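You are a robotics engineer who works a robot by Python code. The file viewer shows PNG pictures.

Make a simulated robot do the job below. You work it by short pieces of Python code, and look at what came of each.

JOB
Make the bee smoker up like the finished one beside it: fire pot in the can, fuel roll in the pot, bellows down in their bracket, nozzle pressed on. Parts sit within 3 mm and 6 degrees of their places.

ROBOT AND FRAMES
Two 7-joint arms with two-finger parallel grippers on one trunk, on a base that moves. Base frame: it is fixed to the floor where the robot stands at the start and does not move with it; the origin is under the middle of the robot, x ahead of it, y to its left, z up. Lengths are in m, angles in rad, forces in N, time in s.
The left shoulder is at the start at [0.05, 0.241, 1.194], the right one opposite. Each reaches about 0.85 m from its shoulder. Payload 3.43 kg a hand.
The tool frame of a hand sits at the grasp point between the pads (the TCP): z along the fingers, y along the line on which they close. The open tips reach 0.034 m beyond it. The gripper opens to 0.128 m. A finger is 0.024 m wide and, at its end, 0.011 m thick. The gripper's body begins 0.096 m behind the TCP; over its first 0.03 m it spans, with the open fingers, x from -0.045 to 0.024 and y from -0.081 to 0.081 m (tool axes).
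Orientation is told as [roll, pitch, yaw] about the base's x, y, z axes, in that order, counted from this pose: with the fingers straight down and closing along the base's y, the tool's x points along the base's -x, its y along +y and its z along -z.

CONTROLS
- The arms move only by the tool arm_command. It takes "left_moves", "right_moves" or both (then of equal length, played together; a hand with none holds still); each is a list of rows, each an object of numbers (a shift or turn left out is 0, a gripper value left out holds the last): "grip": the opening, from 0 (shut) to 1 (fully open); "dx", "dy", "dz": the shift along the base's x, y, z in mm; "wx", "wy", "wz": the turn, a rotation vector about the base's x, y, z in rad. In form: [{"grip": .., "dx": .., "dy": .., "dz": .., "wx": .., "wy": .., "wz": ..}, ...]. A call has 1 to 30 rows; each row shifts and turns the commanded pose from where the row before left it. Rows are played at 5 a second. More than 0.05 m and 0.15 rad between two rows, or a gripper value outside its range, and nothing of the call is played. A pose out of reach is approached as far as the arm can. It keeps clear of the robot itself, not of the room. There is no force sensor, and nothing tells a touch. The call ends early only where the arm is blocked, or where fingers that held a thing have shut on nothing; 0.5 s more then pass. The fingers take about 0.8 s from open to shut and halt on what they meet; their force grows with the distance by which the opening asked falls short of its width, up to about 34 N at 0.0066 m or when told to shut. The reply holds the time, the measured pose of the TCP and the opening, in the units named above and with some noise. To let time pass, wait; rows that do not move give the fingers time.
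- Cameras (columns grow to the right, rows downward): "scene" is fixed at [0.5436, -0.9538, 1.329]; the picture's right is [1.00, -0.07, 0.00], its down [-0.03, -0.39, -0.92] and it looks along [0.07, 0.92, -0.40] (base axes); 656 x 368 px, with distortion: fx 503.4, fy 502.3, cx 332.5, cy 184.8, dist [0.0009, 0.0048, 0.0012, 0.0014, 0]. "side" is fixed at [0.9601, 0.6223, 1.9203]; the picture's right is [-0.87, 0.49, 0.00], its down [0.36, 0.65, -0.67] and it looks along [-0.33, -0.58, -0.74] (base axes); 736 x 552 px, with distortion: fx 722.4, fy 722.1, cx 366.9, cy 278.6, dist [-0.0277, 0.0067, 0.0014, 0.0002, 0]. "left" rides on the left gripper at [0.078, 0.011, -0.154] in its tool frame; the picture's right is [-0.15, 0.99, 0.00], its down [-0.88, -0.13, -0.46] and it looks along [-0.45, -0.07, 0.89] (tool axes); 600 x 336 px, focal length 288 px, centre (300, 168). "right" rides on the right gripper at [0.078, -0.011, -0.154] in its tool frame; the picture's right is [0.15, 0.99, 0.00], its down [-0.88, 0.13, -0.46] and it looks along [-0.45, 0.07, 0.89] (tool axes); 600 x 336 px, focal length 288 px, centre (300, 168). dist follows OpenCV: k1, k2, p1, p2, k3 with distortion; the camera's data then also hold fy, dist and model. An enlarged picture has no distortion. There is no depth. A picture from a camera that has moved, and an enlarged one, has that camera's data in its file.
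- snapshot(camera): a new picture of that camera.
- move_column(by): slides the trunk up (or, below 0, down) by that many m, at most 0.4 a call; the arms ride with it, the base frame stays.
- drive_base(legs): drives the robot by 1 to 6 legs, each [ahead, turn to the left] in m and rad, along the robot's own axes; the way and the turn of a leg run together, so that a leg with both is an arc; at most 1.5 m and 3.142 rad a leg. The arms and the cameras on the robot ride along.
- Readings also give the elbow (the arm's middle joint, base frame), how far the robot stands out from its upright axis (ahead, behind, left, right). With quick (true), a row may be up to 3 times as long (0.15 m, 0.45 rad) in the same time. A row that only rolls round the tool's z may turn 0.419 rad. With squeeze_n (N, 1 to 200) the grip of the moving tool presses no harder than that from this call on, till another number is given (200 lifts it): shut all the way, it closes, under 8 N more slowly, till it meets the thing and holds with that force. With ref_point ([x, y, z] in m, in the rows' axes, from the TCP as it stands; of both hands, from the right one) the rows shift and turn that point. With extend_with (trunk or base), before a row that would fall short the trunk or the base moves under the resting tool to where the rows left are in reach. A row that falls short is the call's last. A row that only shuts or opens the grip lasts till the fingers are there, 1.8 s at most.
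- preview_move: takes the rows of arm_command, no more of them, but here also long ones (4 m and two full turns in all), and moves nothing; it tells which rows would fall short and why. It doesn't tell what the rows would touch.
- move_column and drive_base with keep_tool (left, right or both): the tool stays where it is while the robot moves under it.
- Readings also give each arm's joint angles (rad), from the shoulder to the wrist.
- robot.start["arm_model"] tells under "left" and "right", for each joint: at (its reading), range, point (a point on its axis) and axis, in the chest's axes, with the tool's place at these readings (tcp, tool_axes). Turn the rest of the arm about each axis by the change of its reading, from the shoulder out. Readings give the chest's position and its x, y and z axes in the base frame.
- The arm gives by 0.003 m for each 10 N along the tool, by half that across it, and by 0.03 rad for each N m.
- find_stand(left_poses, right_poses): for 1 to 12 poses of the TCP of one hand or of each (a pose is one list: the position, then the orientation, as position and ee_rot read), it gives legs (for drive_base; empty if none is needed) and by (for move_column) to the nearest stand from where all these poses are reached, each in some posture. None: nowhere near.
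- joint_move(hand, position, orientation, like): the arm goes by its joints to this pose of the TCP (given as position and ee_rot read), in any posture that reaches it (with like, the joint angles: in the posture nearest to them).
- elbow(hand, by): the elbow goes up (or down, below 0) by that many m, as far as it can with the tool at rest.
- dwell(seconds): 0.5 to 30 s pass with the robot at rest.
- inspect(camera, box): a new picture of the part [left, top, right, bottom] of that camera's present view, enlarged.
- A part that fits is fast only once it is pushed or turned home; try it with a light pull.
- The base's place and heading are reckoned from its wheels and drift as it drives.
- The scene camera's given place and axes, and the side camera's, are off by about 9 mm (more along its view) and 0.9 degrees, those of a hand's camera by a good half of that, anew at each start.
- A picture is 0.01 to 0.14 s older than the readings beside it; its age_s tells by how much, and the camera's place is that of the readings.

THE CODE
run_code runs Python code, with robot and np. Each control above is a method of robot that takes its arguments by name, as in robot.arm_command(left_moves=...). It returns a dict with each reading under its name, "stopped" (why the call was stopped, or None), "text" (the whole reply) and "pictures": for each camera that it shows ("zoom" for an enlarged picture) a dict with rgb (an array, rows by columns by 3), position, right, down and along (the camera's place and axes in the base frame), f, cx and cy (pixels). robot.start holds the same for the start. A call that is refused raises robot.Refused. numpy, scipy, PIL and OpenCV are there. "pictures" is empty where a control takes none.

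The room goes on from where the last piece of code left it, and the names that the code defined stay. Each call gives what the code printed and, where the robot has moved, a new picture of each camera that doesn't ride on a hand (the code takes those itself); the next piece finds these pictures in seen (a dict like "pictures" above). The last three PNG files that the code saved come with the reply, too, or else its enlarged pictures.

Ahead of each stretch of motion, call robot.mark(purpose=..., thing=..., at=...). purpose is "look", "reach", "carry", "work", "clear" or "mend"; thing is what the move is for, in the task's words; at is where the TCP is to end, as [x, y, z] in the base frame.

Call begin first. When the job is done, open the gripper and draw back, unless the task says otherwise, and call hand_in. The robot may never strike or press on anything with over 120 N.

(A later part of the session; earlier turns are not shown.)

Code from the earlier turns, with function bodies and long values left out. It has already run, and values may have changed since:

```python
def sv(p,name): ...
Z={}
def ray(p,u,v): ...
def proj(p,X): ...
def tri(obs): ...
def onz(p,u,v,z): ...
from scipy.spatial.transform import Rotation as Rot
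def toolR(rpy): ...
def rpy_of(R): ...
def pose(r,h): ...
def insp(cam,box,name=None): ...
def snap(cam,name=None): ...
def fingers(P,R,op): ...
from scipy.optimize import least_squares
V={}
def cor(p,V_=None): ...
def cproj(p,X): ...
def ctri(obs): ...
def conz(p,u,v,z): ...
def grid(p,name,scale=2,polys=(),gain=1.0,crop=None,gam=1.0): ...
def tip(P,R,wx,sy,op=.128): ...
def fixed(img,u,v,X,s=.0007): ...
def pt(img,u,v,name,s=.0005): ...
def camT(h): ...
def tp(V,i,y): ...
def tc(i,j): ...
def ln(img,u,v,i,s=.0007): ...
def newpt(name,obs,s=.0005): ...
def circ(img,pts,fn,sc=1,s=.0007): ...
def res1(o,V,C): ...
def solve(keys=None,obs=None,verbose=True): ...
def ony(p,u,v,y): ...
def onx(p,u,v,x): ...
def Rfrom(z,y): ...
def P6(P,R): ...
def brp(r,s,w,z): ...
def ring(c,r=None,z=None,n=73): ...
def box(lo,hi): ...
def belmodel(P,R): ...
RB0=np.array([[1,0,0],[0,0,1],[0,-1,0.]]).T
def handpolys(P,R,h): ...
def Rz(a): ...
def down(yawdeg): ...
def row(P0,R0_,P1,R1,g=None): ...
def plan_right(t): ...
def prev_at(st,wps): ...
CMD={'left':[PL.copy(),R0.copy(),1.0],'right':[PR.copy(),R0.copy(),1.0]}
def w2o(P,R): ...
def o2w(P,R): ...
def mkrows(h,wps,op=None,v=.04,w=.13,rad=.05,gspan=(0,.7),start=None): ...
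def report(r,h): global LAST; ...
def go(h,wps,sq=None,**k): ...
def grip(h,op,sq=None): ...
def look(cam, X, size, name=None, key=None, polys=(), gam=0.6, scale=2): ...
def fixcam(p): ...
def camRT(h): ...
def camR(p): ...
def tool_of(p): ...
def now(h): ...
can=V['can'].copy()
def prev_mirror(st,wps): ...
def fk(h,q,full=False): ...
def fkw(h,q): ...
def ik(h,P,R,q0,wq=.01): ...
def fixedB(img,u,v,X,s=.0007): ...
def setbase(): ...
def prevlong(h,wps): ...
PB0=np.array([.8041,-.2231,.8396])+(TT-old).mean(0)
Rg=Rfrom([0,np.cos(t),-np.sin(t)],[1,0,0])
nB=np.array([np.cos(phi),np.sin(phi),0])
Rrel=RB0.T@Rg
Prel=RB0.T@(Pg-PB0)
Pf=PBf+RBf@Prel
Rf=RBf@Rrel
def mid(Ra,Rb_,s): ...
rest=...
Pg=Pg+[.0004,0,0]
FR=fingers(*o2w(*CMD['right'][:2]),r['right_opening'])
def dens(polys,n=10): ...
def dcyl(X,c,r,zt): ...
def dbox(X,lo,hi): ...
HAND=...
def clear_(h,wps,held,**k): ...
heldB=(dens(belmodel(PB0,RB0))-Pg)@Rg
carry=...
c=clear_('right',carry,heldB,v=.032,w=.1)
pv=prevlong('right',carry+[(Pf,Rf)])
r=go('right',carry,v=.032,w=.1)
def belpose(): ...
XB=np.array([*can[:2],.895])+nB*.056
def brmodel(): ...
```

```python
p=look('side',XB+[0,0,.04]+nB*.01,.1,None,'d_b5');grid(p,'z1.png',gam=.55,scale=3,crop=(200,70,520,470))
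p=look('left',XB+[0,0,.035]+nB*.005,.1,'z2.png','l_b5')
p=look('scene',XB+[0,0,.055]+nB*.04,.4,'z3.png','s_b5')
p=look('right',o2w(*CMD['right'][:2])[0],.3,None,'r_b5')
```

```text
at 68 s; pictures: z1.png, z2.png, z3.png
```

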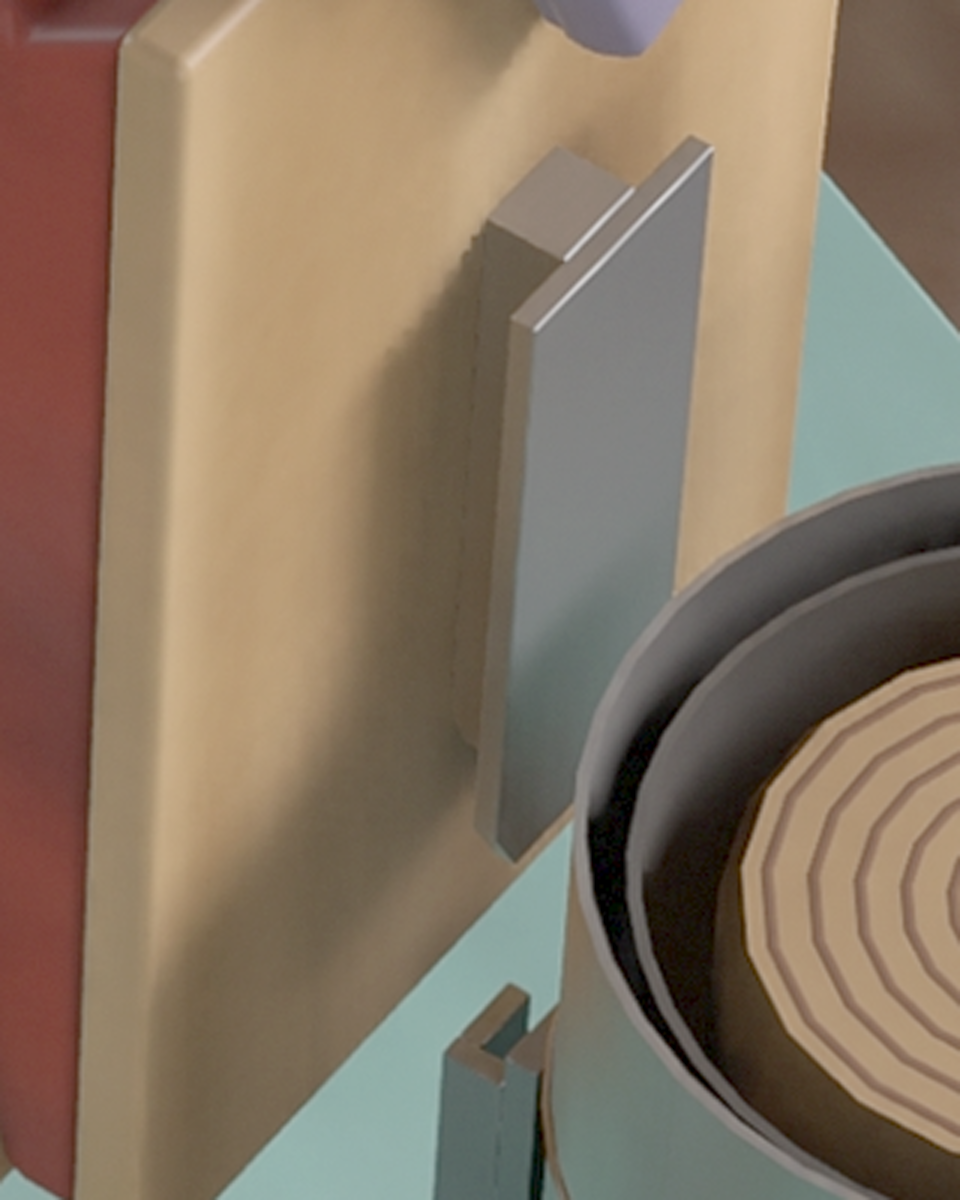

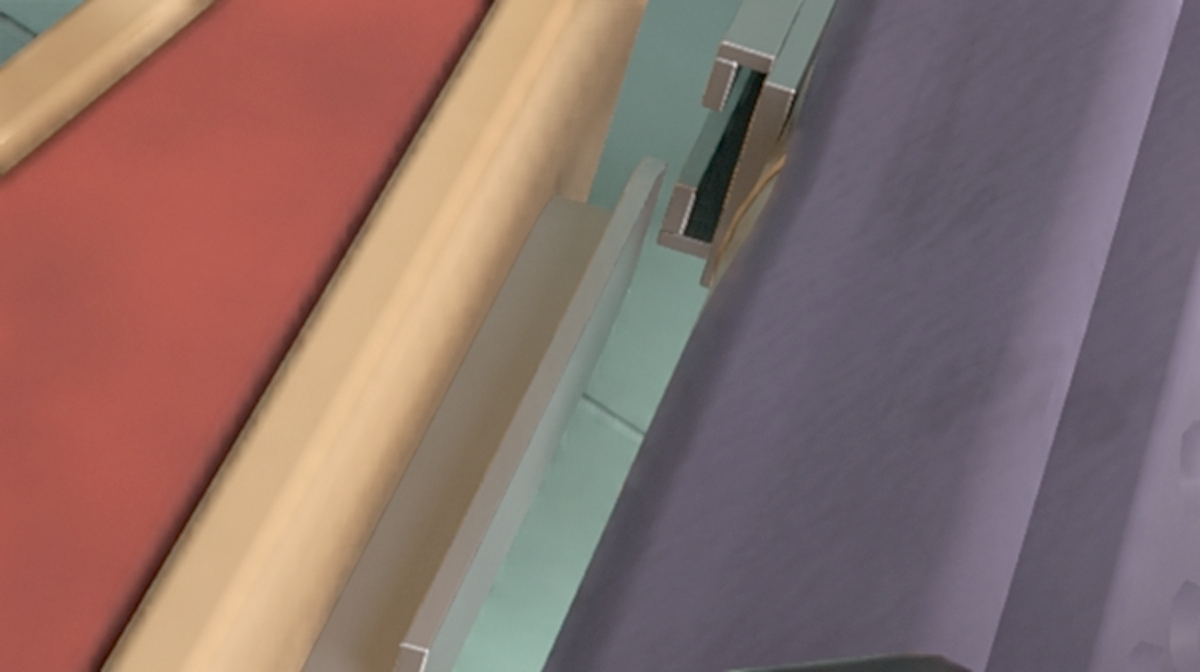

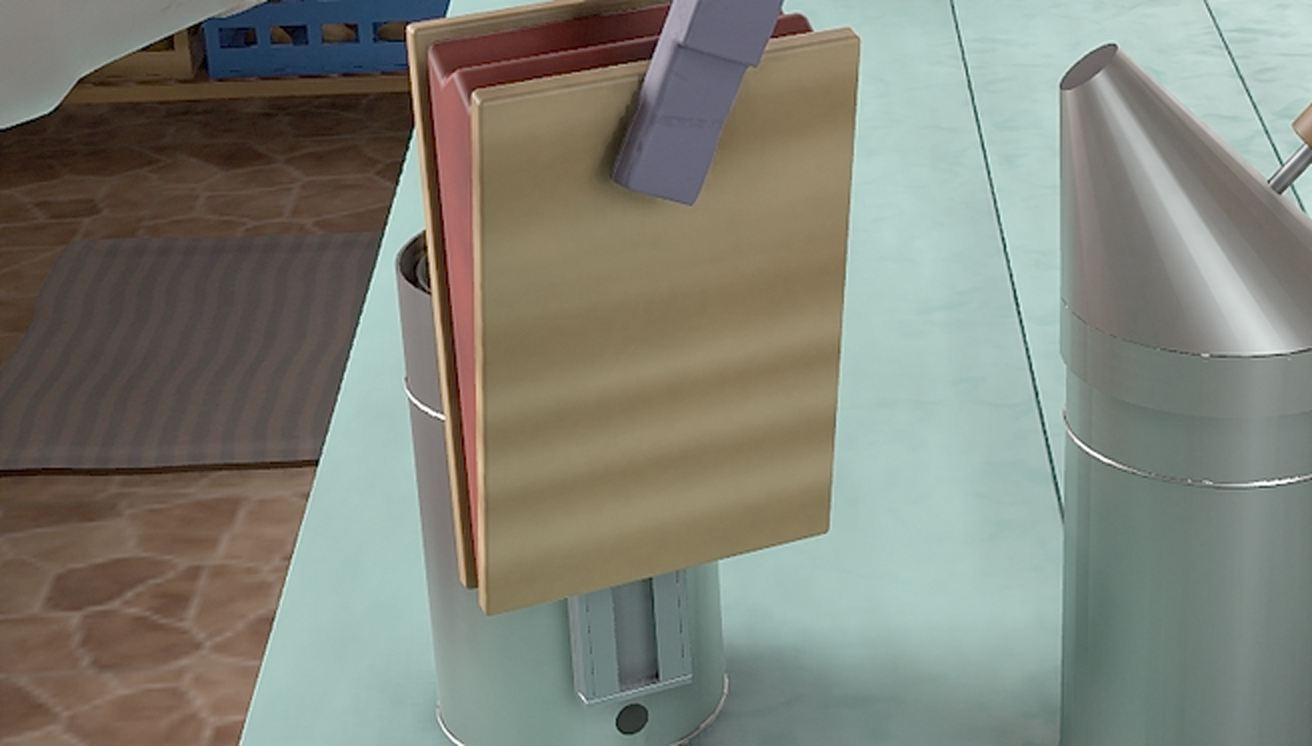

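```python
V['lB']=V['left'].copy();Z['l_b5']['cam']='lB'
def fit(keys,obs,prior):
    sz=np.cumsum([0]+[len(V[k]) for k in keys])
    def un(x):
        W=dict(V);W.update({k:x[sz[i]:sz[i+1]] for i,k in enumerate(keys)});return W
    def f(x):
        W=un(x);C={};return np.concatenate([res1(o,W,C)/o[5] for o in obs]+[(W[k]-m)/s for k,m,s in prior])
    s=least_squares(f,np.concatenate([V[k] for k in keys]),x_scale=.01)
    V.update(un(s.x));sd=np.sqrt(np.diag(np.linalg.pinv(s.jac.T@s.jac)))
    for i,k in enumerate(keys): print(k,V[k],'+-',sd[sz[i]:sz[i+1]])
    print([(o[1],np.round(res1(o,V,{})*1000,1).tolist()) for o in obs])
O2=[('p','l_b5',u/2,v/2,brp(*a),.0002) for a,u,v in [(('r3',-1,'wo','zt'),722,42),(('r1',-1,'wo','zt'),773,57),(('r3',1,'wo','zt'),657,244),(('r1',1,'wo','zt'),708,259),(('r3',-1,'wl','zt'),701,106),(('r2',-1,'wl','zt'),721,111),(('r3',1,'wl','zt'),676,183),(('r2',1,'wl','zt'),696,189),(('r1',-1,'wo','zb'),766,83),(('r0',-1,'wo','zb'),795,91),(('r1',1,'wo','zb'),699,285)]]
O2+=[('p','d_b5',200+u/3,70+v/3,brp(*a),.0003) for a,u,v in [(('r3',1,'wo','zt'),443,1051),(('r1',1,'wo','zt'),502,1086),(('r2',1,'wl','zt'),530,993),(('r1',1,'wo','zb'),507,1058)]]
fit(['lB'],O2,[('lB',V['left'].copy(),np.array([.002]*3+[.004]*3))])
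C0=np.array([*V['can'][:2],0]);Rm=Rz(V['br'][0])
V['bel']=np.array([.072,0,.874,0,0,0.]);V['shape']=np.array([.058,.182,.026,0,.065,.177,.0])
def bp(X):
    def f(V):
        x=X(V['shape']) if callable(X) else X
        return C0+Rm@(V['bel'][:3]+Rot.from_rotvec(V['bel'][3:]).apply(np.array(x,float)-[0,0,.0343])+[0,0,.0343])
    return f
xf,xb=-.012,-.0095
O3=[('p','d_b5',200+u/3,70+v/3,bp(X),.0002) for X,u,v in [([xf,.015,.1181],534,334),([xf,-.015,.1181],714,150),([xb,.015,.1181],511,319),([xb,-.015,.1181],692,135),([xf,.011,.0343],515,863)]]
O3+=[('p','l_b5',u/2,v/2,bp(X),.0002) for X,u,v in [([xf,-.011,.0343],667,163),([xb,-.011,.0343],644,156),([xb,-.015,.1181],402,644),([xf,-.015,.1181],428,650)]]
O3+=[('p','s_b5',u/2,v/2,bp(X),.0005) for X,u,v in [(lambda s:[s[4],-s[0],s[5]],479,100),(lambda s:[s[4],s[0],s[5]],860,37),(lambda s:[s[2],-s[0],s[3]],489,617),(lambda s:[s[2],s[0],s[3]],830,532),(lambda s:[0,-s[0],s[1]],404,26)]]
O3+=[('p','d_b4',u/2,v/2,bp(X),.0005) for X,u,v in [(lambda s:[0,s[0],s[1]],616,374),(lambda s:[0,-s[0],s[1]],961,31),(lambda s:[0,s[0],s[6]],590,967),(lambda s:[s[4],s[0],s[5]],339,242)]]
fit(['bel','shape'],O3,[('shape',V['shape'].copy(),.003)])
b=V['br'];print('slot centre',(b[2]+b[3])/2,'tongue centre',V['bel'][0]+(xf+xb)/2,'tongue bottom z',V['bel'][2]+.0343)
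a=np.asarray(Z['r_b3']['rgb']);b_=np.asarray(Z['r_b5']['rgb']);print([Z[k][j] for k in('r_b3','r_b5') for j in('f','cx','cy')]);grid(Z['r_b5'],'z1.png',gam=.6)
```

```text
lB [-0.0038 -0.0038  0.0034 -0.0084  0.001  -0.0005] +- [0.0013 0.0012 0.0017 0.0028 0.0028 0.003 ]
[('l_b5', [-0.2, -0.1]), ('l_b5', [0.3, 0.2]), ('l_b5', [-0.0, -0.1]), ('l_b5', [0.2, 0.1]), ('l_b5', [-0.1, -0.1]), ('l_b5', [0.0, 0.1]), ('l_b5', [-0.0, -0.0]), ('l_b5', [0.1, -0.0]), ('l_b5', [-0.2, -0.1]), ('l_b5', [-0.1, 0.0]), ('l_b5', [-0.0, -0.1]), ('d_b5', [0.0, 0.0]), ('d_b5', [0.1, 0.1]), ('d_b5', [0.2, 0.1]), ('d_b5', [-0.2, -0.2])]
bel [ 0.0726 -0.003   0.8762  0.0028 -0.0037  0.0058] +- [0.0001 0.0001 0.0001 0.0016 0.0016 0.0029]
shape [0.0573 0.1827 0.0266 0.0016 0.064  0.1784 0.0022] +- [0.0002 0.0004 0.0011 0.0007 0.0005 0.0004 0.0009]
[('d_b5', [-0.1, -0.1]), ('d_b5', [-0.2, -0.4]), ('d_b5', [-0.0, 0.2]), ('d_b5', [-0.2, -0.1]), ('d_b5', [-0.1, 0.0]), ('l_b5', [-0.1, -0.1]), ('l_b5', [0.3, 0.1]), ('l_b5', [0.4, -0.0]), ('l_b5', [0.2, -0.0]), ('s_b5', [0.3, 0.6]), ('s_b5', [0.3, -0.3]), ('s_b5', [-0.3, 0.1]), ('s_b5', [0.1, 0.0]), ('s_b5', [0.5, -0.2]), ('d_b4', [0.2, 0.5]), ('d_b4', [0.5, -0.1]), ('d_b4', [0.1, 0.1]), ('d_b4', [0.6, -0.4])]
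slot centre 0.05544835862731687 tongue centre 0.0618077443203381 tongue bottom z 0.9104865808300879
[317.4, 303.3, 175.2, 333.7, 308.1, 165.7]
at 68 s; pictures: z1.png
```

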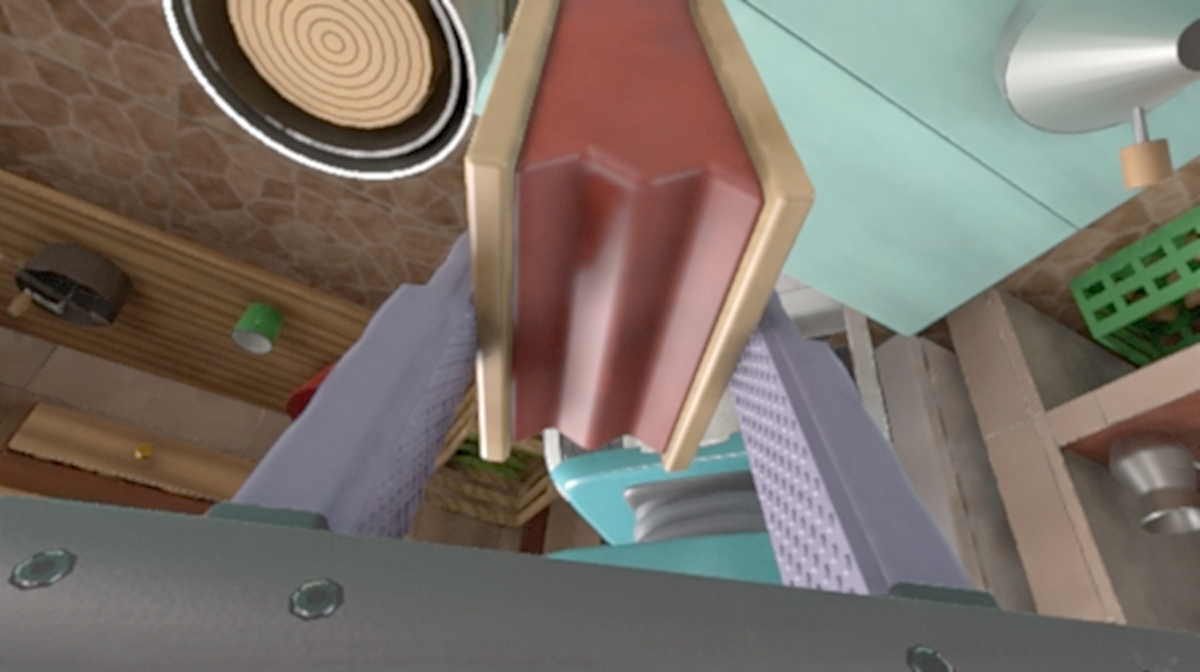

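```python
def shift_about(h,ref,d,rv):
    P,R=o2w(*CMD[h][:2]);Q=Rot.from_rotvec(rv).as_matrix();return ref+Q@(P-ref)+d,Q@R
tb=bp([(xf+xb)/2,0,.0343])(V);want=C0+Rm@[.0555,0,.8975]
P1,R1=shift_about('right',tb,want-tb,-Rm@V['bel'][3:]*.8)
r=go('right',[(P1+[0,0,.004],R1),(P1,R1)],v=.008)
V['bel']=np.array([.0555-(xf+xb)/2,0,.8975-.0343,0,0,0])
def tongue(): return belmodel(C0+Rm@V['bel'][:3],Rm)[2:]
p=look('side',XB+[0,0,.04]+nB*.01,.1,None,'d_b6');grid(p,'z1.png',gam=.55,scale=3,crop=(200,100,520,480),polys=tongue()[:1])
p=look('left',XB+[0,0,.035]+nB*.005,.1,None,'l_b6')
for k in('position','right','down','along','cam'):p[k]=Z['l_b5'][k]
grid(p,'z2.png',gam=.6);grid(p,'z3.png',gam=.6,polys=tongue()+brmodel())
```

```text
t 68.8 stopped None world [ 0.5014 -0.0882  1.0392] err mm [ 0.9 -0.8  0.3] rot err [ 0.002  -0.003   0.0043] open 0.0656
  q [1.669, 0.405, -1.553, 1.051, -1.105, 1.812, 1.257] elbow [0.5747, -0.3621, 1.2248] chest [0.0942, -0.4269, 1.1942] base [0.0924, -0.4284, 0.93]
at 69 s; pictures: scene, side, z1.png, z2.png, z3.png
```

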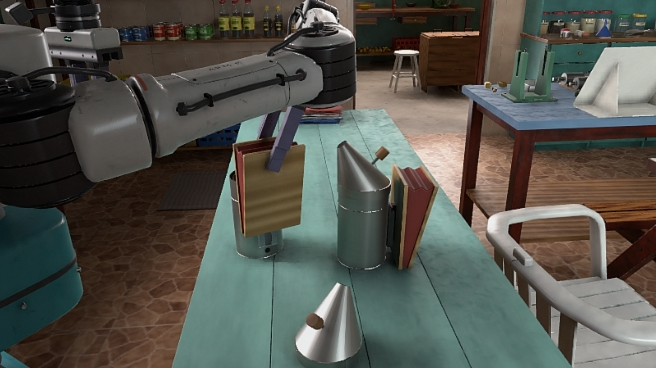

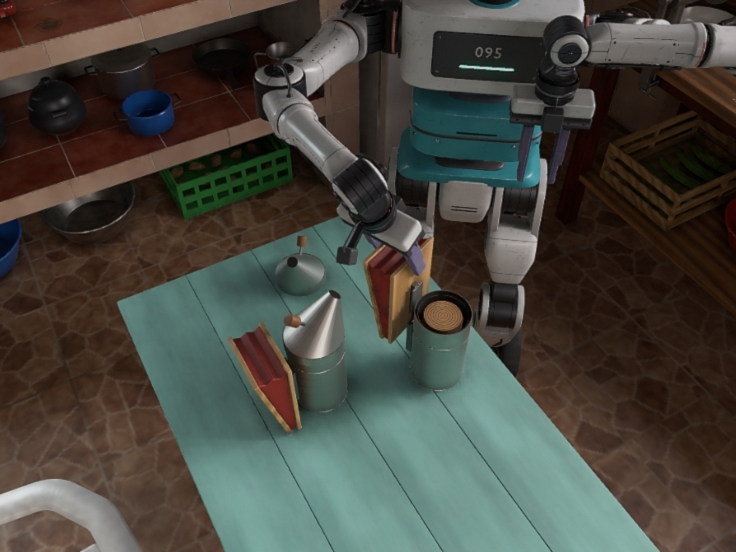

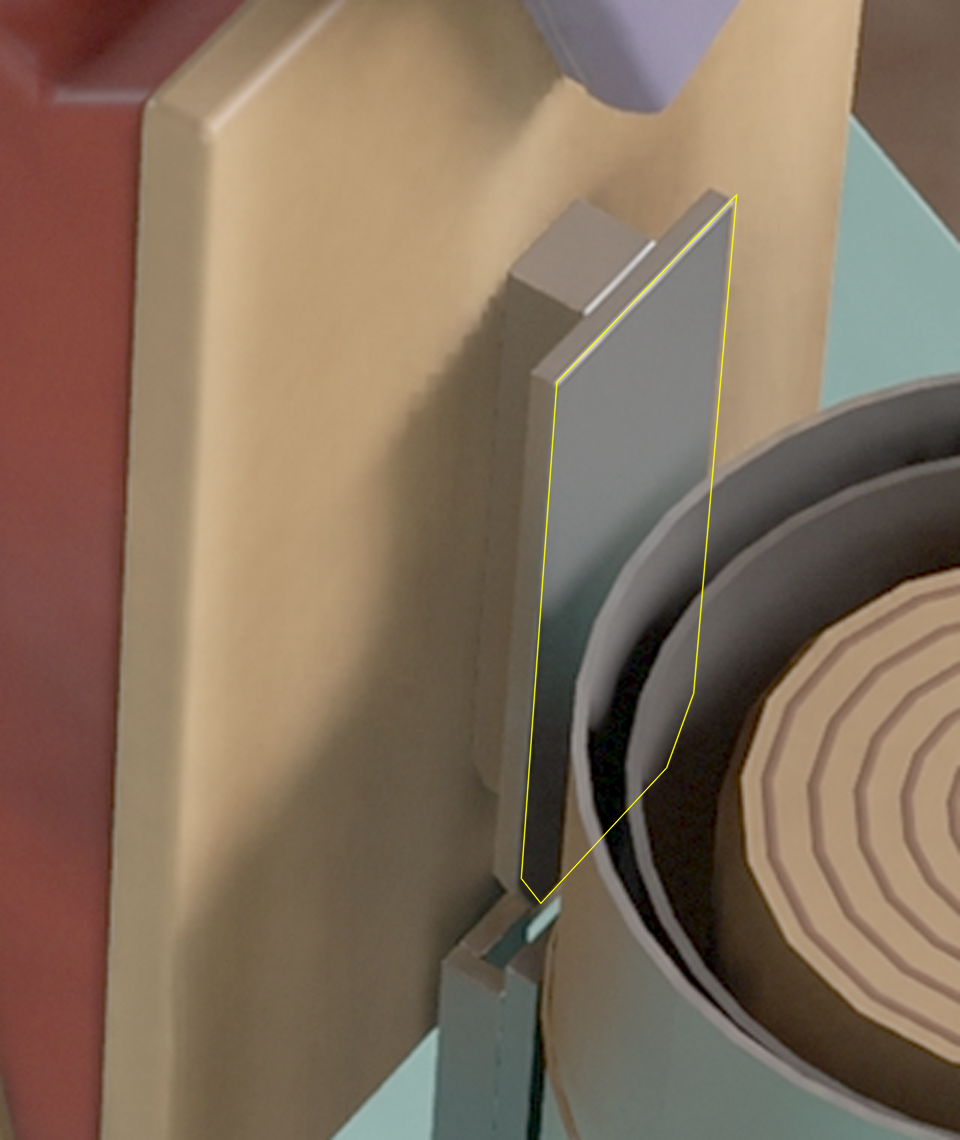

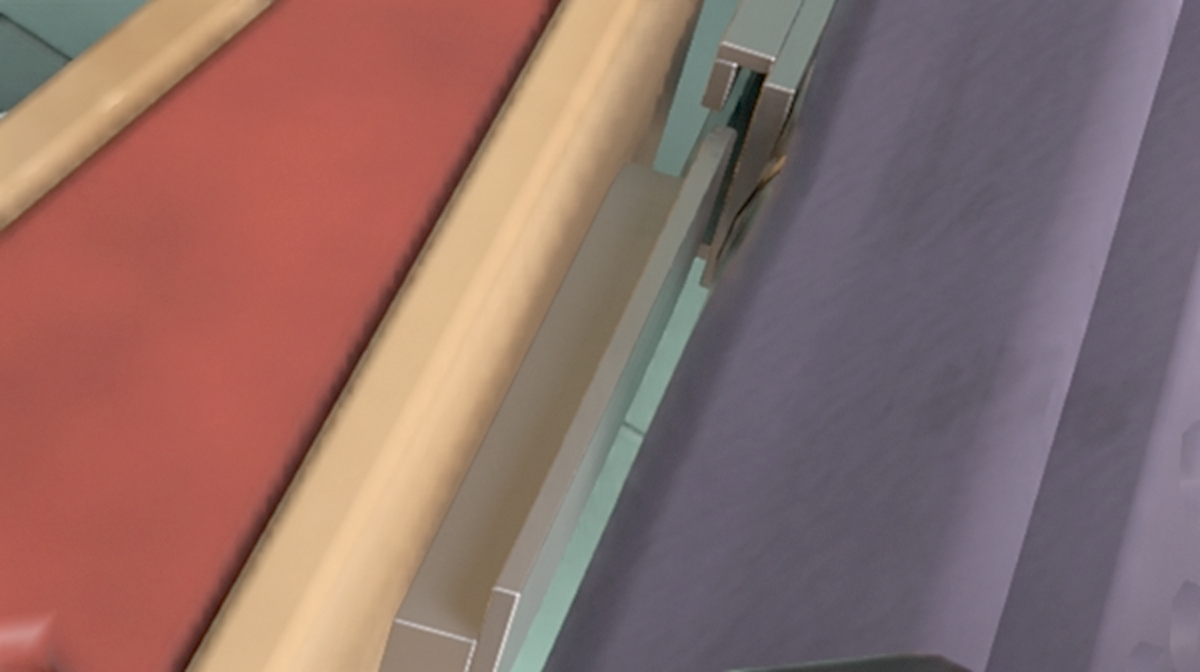

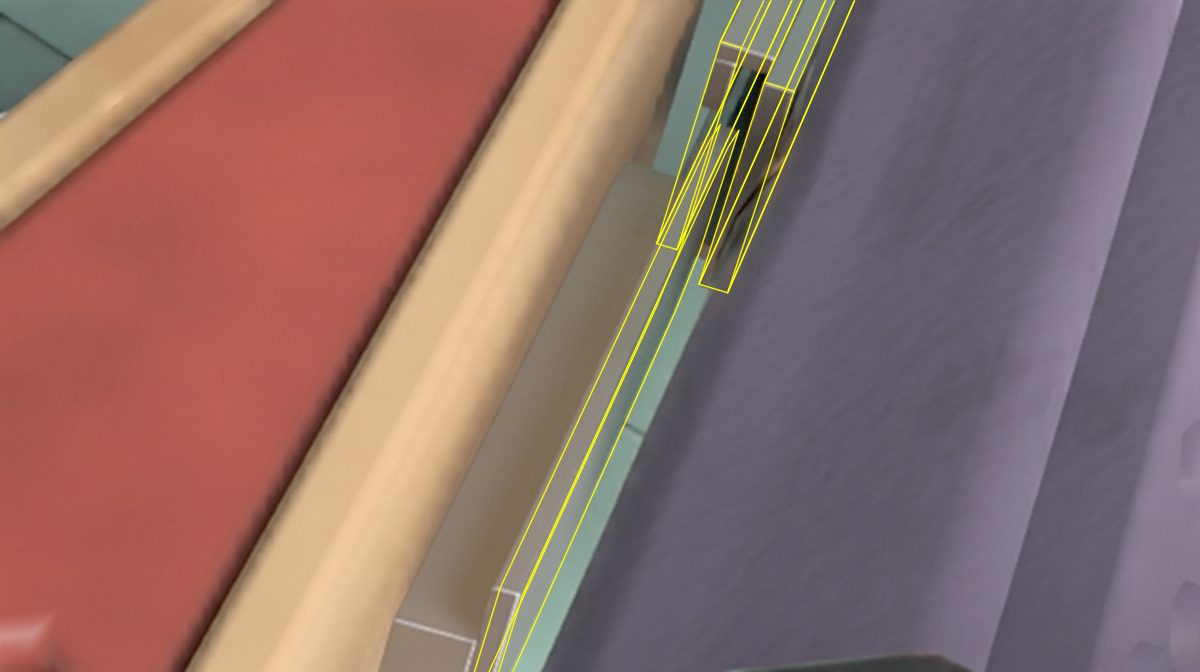

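```python
P2=P1-nB*.0004
robot.mark(purpose='work',thing='bellows',at=[float(a) for a in w2o(P2-[0,0,.0825],R1)[0]])
r=go('right',[(P2-[0,0,.004],R1),(P2-[0,0,.022],R1)],v=.005)
V['bel'][2]=.8975-.0343-.022
def chk(k):
    p=look('side',XB+[0,0,.01]+nB*.01,.1,None,'d_'+k);grid(p,'z1.png',gam=.55,scale=3,crop=(200,100,520,480),polys=tongue()[:1]+[ring(V['can'])])
    p=look('left',XB+[0,0,.01],.2,None,'l_'+k)
    for j in('position','right','down','along','cam'):p[j]=Z['l_b5'][j]
    grid(p,'z2.png',gam=.6)
chk('b7')
```

```text
t 70.3 stopped None world [ 0.499  -0.0875  1.0171] err mm [-1.4 -0.4  0.2] rot err [ 0.002  -0.003   0.0043] open 0.0656
  q [1.634, 0.41, -1.564, 1.065, -1.124, 1.775, 1.248] elbow [0.5768, -0.3606, 1.2139] chest [0.0943, -0.4269, 1.1942] base [0.0924, -0.4284, 0.93]
at 70 s; pictures: scene, side, z1.png, z2.png
```

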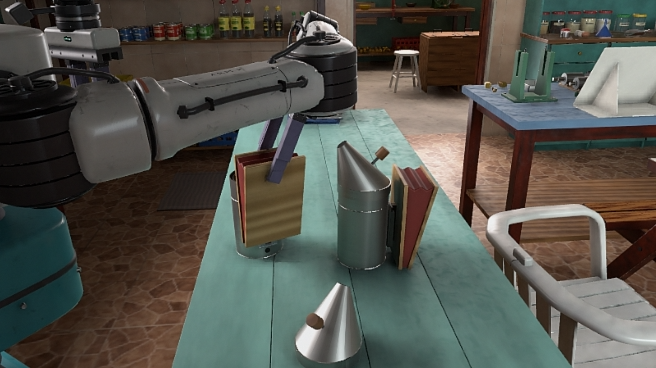

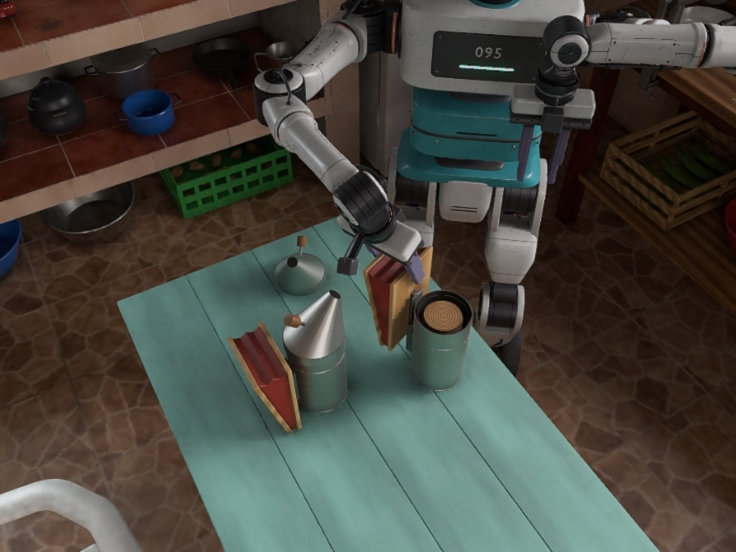

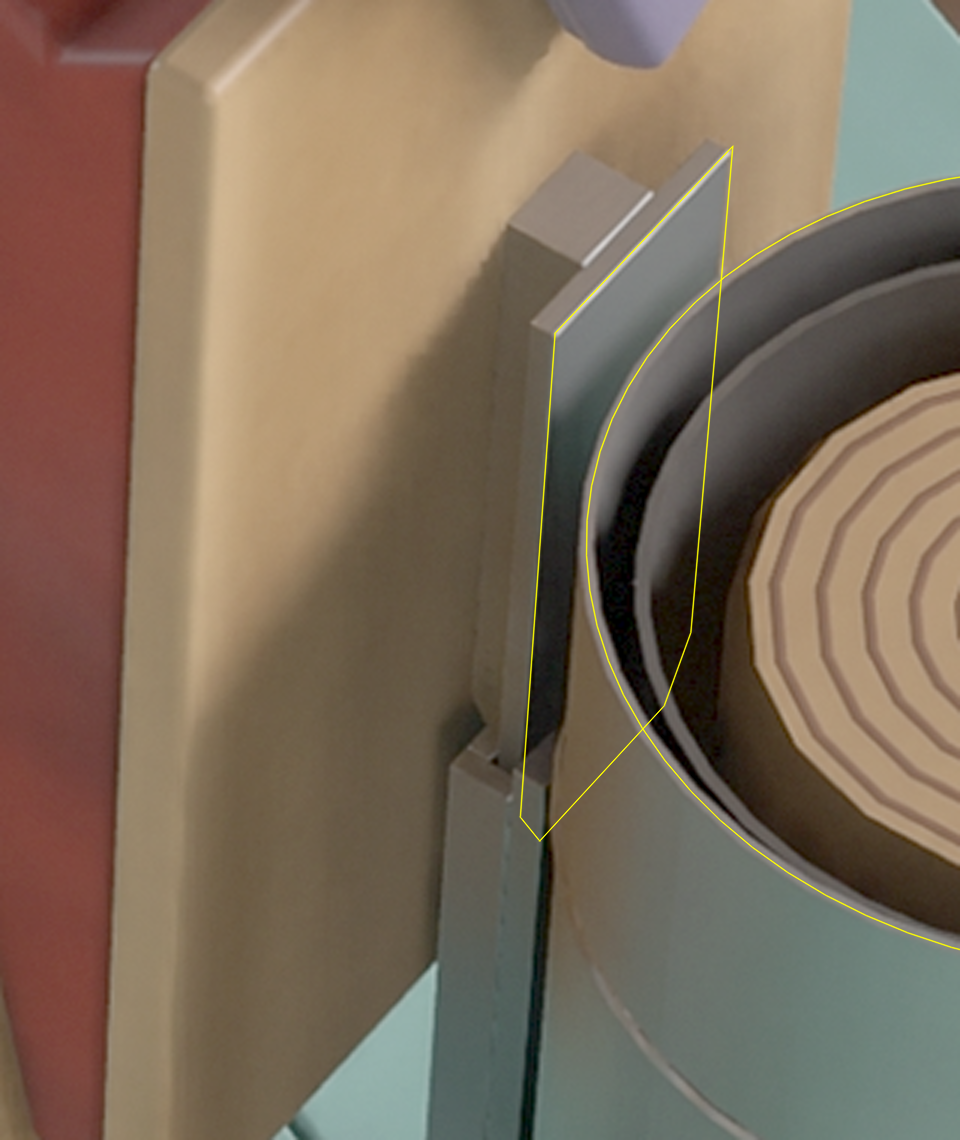

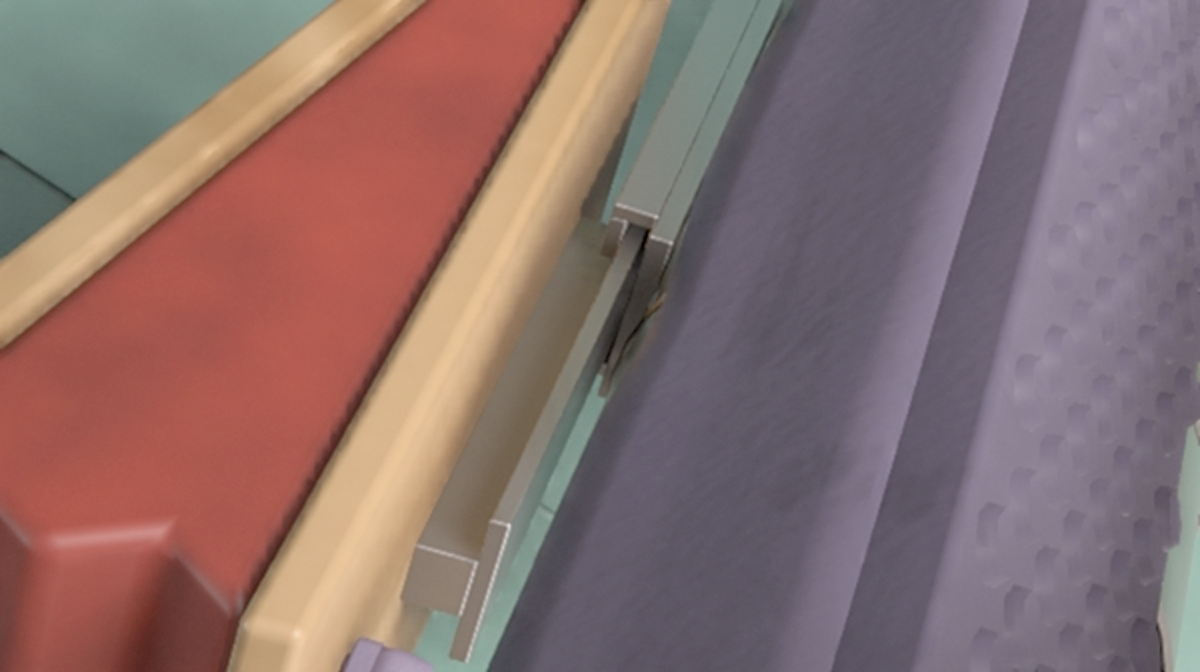

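```python
wp=[(P2-[0,0,.083],R1)]
print(clear_('right',wp,heldB,v=.01).min(0))
r=go('right',wp,v=.01)
V['bel'][2]=V['br'][9]-.0343
chk('b8')
look('scene',[.6,-.06,.9],.5,'z3.png','s_b8');
```

```text
[-0.0031  0.0138  0.1234  0.18    0.0031]
t 72.1 stopped None world [ 0.4995 -0.0885  0.9584] err mm [-0.9 -1.4  2.5] rot err [ 0.0028 -0.0027  0.0039] open 0.0656
  q [1.539, 0.412, -1.593, 1.068, -1.173, 1.681, 1.206] elbow [0.5772, -0.3589, 1.1844] chest [0.094, -0.4273, 1.1943] base [0.0924, -0.4284, 0.93]
at 72 s; pictures: scene, side, z1.png, z2.png, z3.png
```

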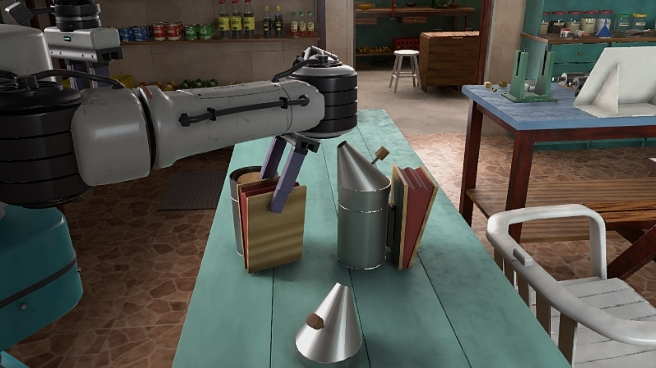

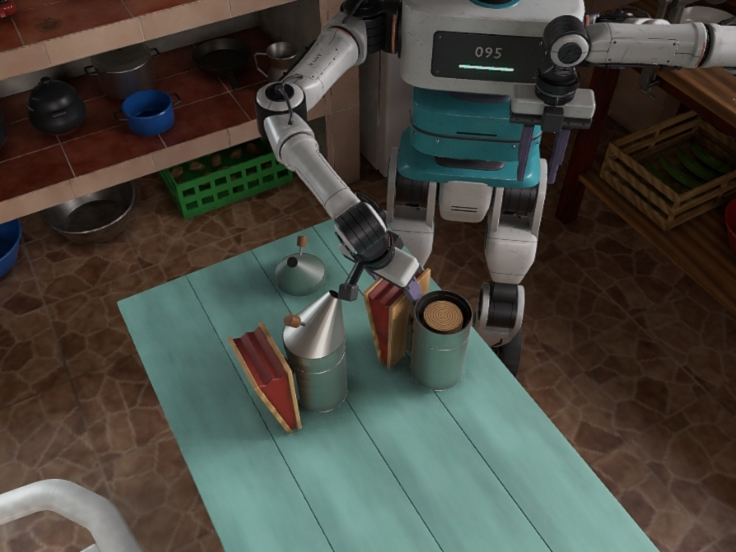

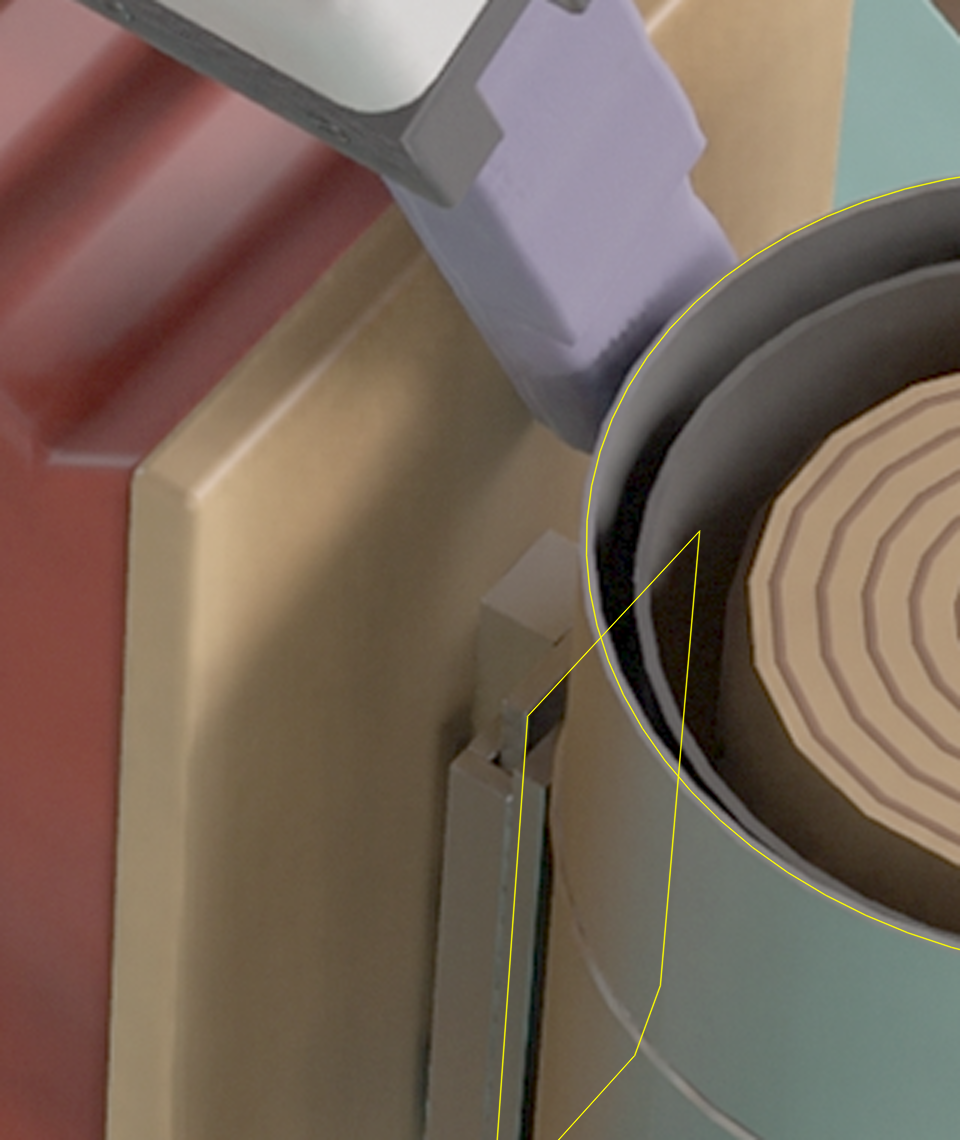

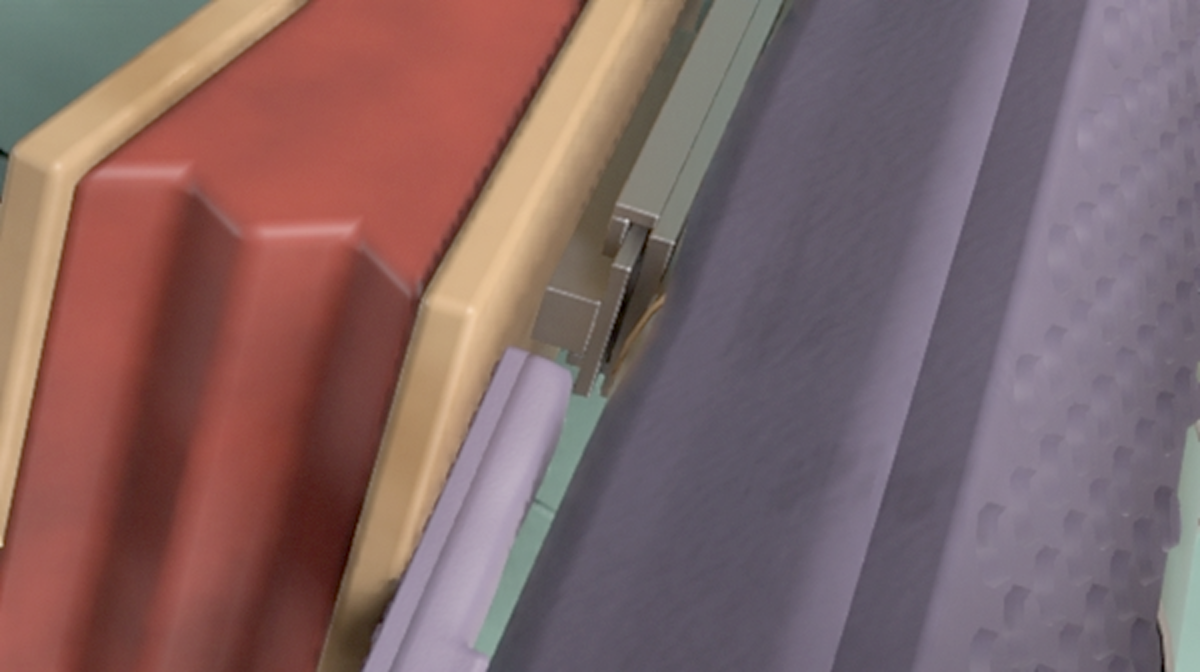

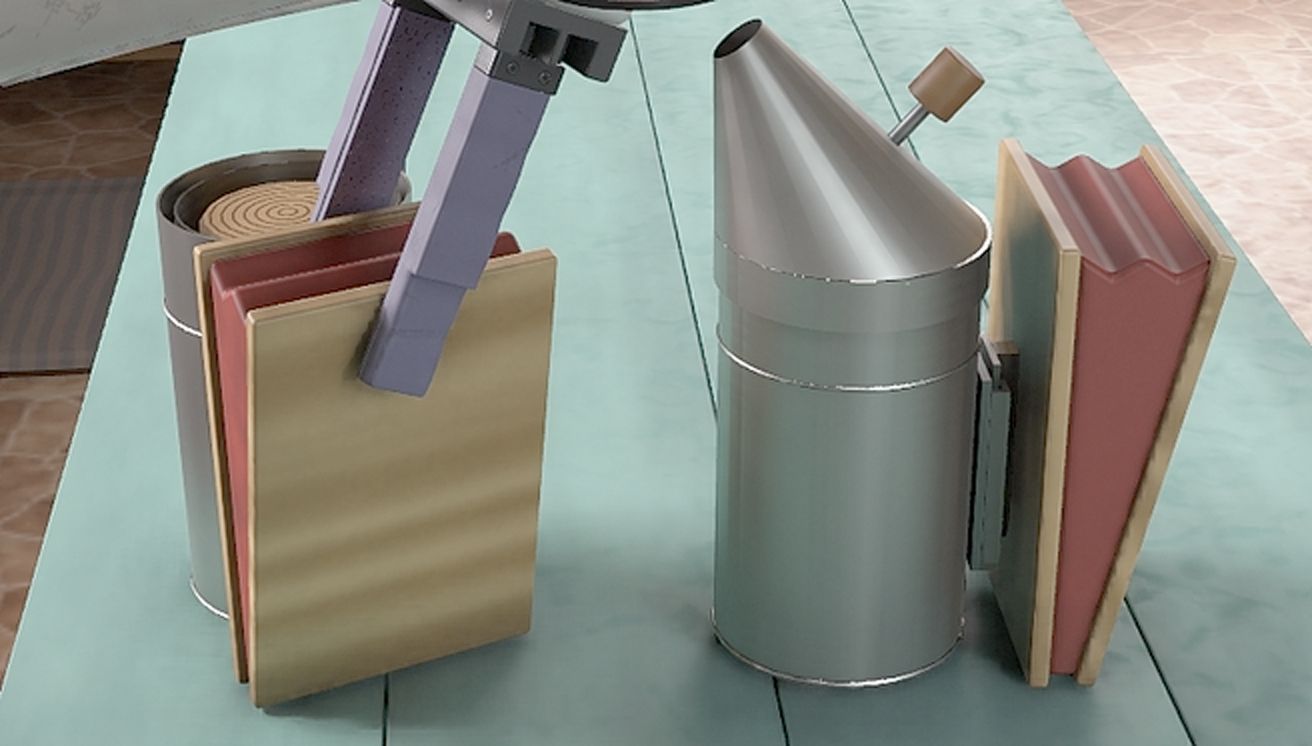

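```python
noz=V['noz'].copy()
kn=ctri([(Z['d_noz'],377,106),(Z['l_tab'],253/2,495/2),(Z['r_tab'],528/2,529/2),(Z['s_2'],98,254)])[0]
d=V['nsp']-kn;yawN=np.degrees(np.arctan2(d[1],d[0]))-180;yawF=np.degrees(V['br'][0]);print(yawN,yawF)
P3=P2-[0,0,.083];RN=down(yawN)
way=[(P3+nB*.002+[0,0,.008],R1),(P3+nB*.003+[0,0,.085],R1),([noz[0],noz[1],.97],RN),([noz[0],noz[1],.85],RN)]
FH=dens(fingers(np.zeros(3),np.eye(3),.073))
print(clear_('right',way,FH,v=.036).min(0))
print(prevlong('right',way+[([noz[0],noz[1],.819],RN),([.57,-.3,1.04],mid(RN,down(yawF),.1)),([can[0],can[1],1.04],down(yawF)),([can[0],can[1],.955],down(yawF))]))
robot.mark(purpose='clear',thing='bellows',at=[float(a) for a in w2o(*way[1])[0]])
r=grip('right',.072)
chk('b9')
```

```text
-128.99248461627838 -66.87651320657952
[ 0.035   0.0277  0.133  -0.0195  0.0028]
every row is in reach
t 72.9 stopped None world [ 0.4983 -0.0882  0.9569] err mm [-2.1 -1.1  1. ] rot err [ 0.0024 -0.0018  0.0019] open 0.0717
  q [1.536, 0.414, -1.593, 1.072, -1.175, 1.677, 1.208] elbow [0.5773, -0.3591, 1.1825] chest [0.0941, -0.427, 1.1942] base [0.0924, -0.4283, 0.93]
at 73 s; pictures: scene, side, z1.png, z2.png
```

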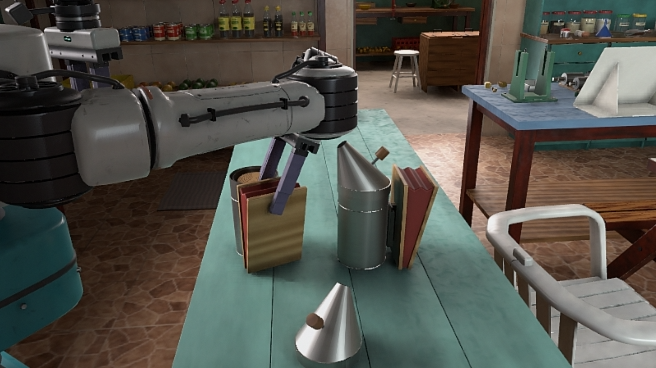

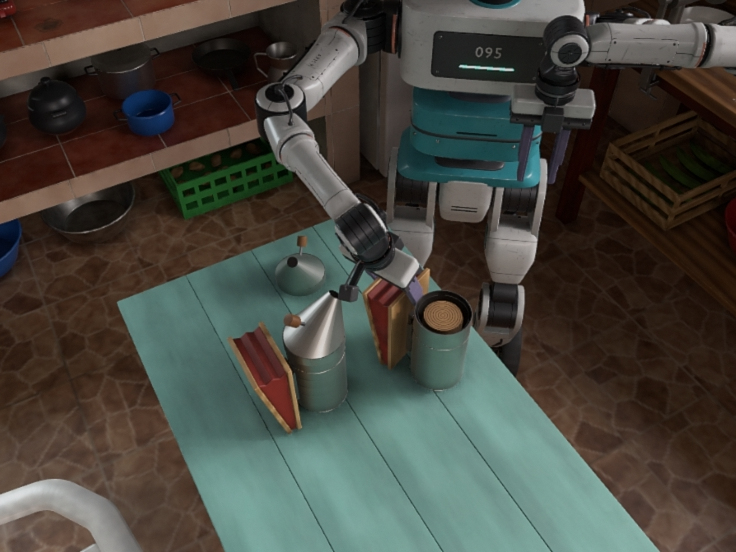

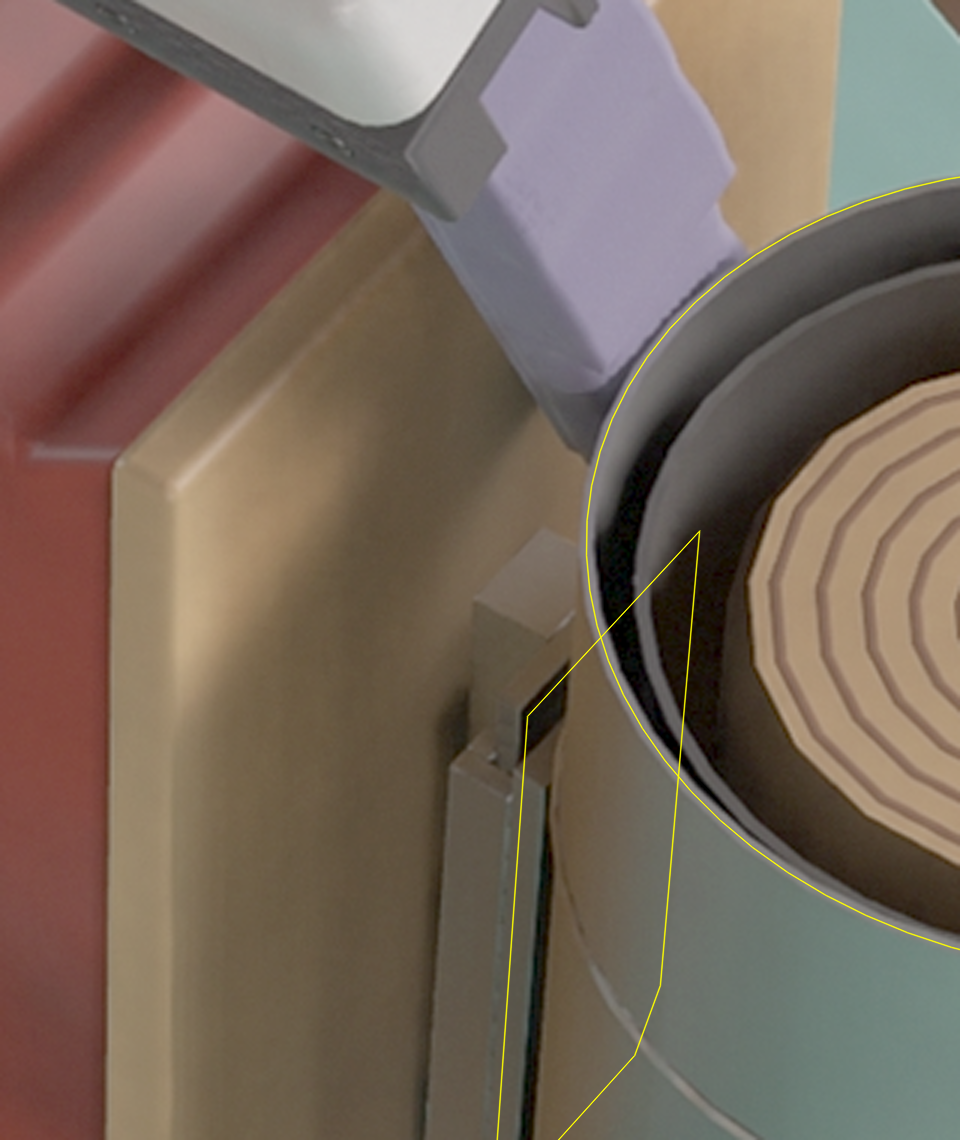

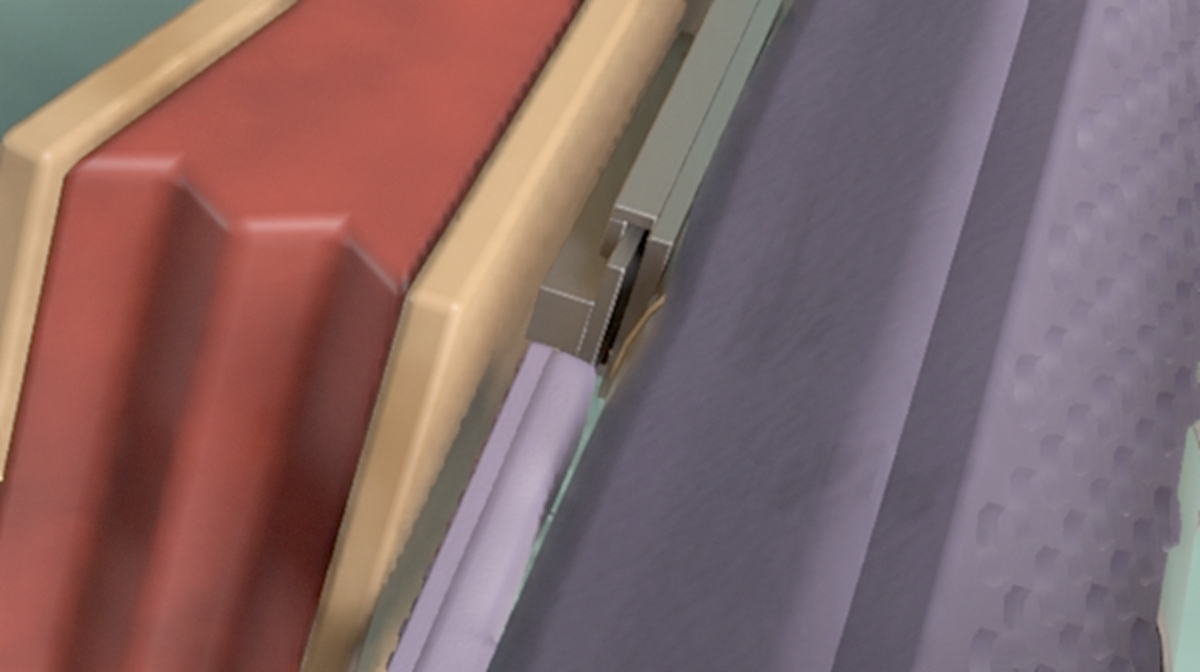

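```python
robot.mark(purpose='reach',thing='nozzle',at=[float(a) for a in w2o([noz[0],noz[1],.819],RN)[0]])
rows,_=mkrows('right',way,op=.128,v=.033,gspan=(.27,.6),rad=[.004,.025,.05,.05]);print([(round(a['dz']),round(a['grip'],2)) for a in rows])
r=go('right',way,op=.128,v=.033,gspan=(.27,.6),rad=[.004,.025,.05,.05])
FR=fingers(*o2w(*CMD['right'][:2]),r['right_opening'])
look('side',noz[:3]+[0,0,.02],.2,'z1.png','d_n1',polys=FR+[ring(noz)]);look('right',noz[:3]+[0,0,.02],.3,'z2.png','r_n1',polys=[ring(noz),V['nsp'][None]]);look('side',[.48,-.04,.89],.33,'z3.png','d_n1c',polys=[ring(V['can'])]);
```

```text
[(13, 0.56), (26, 0.56), (31, 0.56), (9, 0.56), (-9, 0.62), (-9, 0.7), (-9, 0.78), (-9, 0.87), (-9, 0.95), (-9, 1.0), (-14, 1.0), (-22, 1.0), (-30, 1.0), (-33, 1.0), (-22, 1.0), (-11, 1.0)]
t 76.6 stopped None world [ 0.5823 -0.33    0.8508] err mm [-0.3 -0.3  0.8] rot err [0.0027 0.0017 0.0007] open 0.1275
  q [1.382, 1.3, -1.74, 2.087, -1.792, 1.292, 0.873] elbow [0.6123, -0.6269, 1.1734] chest [0.0941, -0.427, 1.1938] base [0.0924, -0.4284, 0.93]
at 77 s; pictures: scene, side, z1.png, z2.png, z3.png
```

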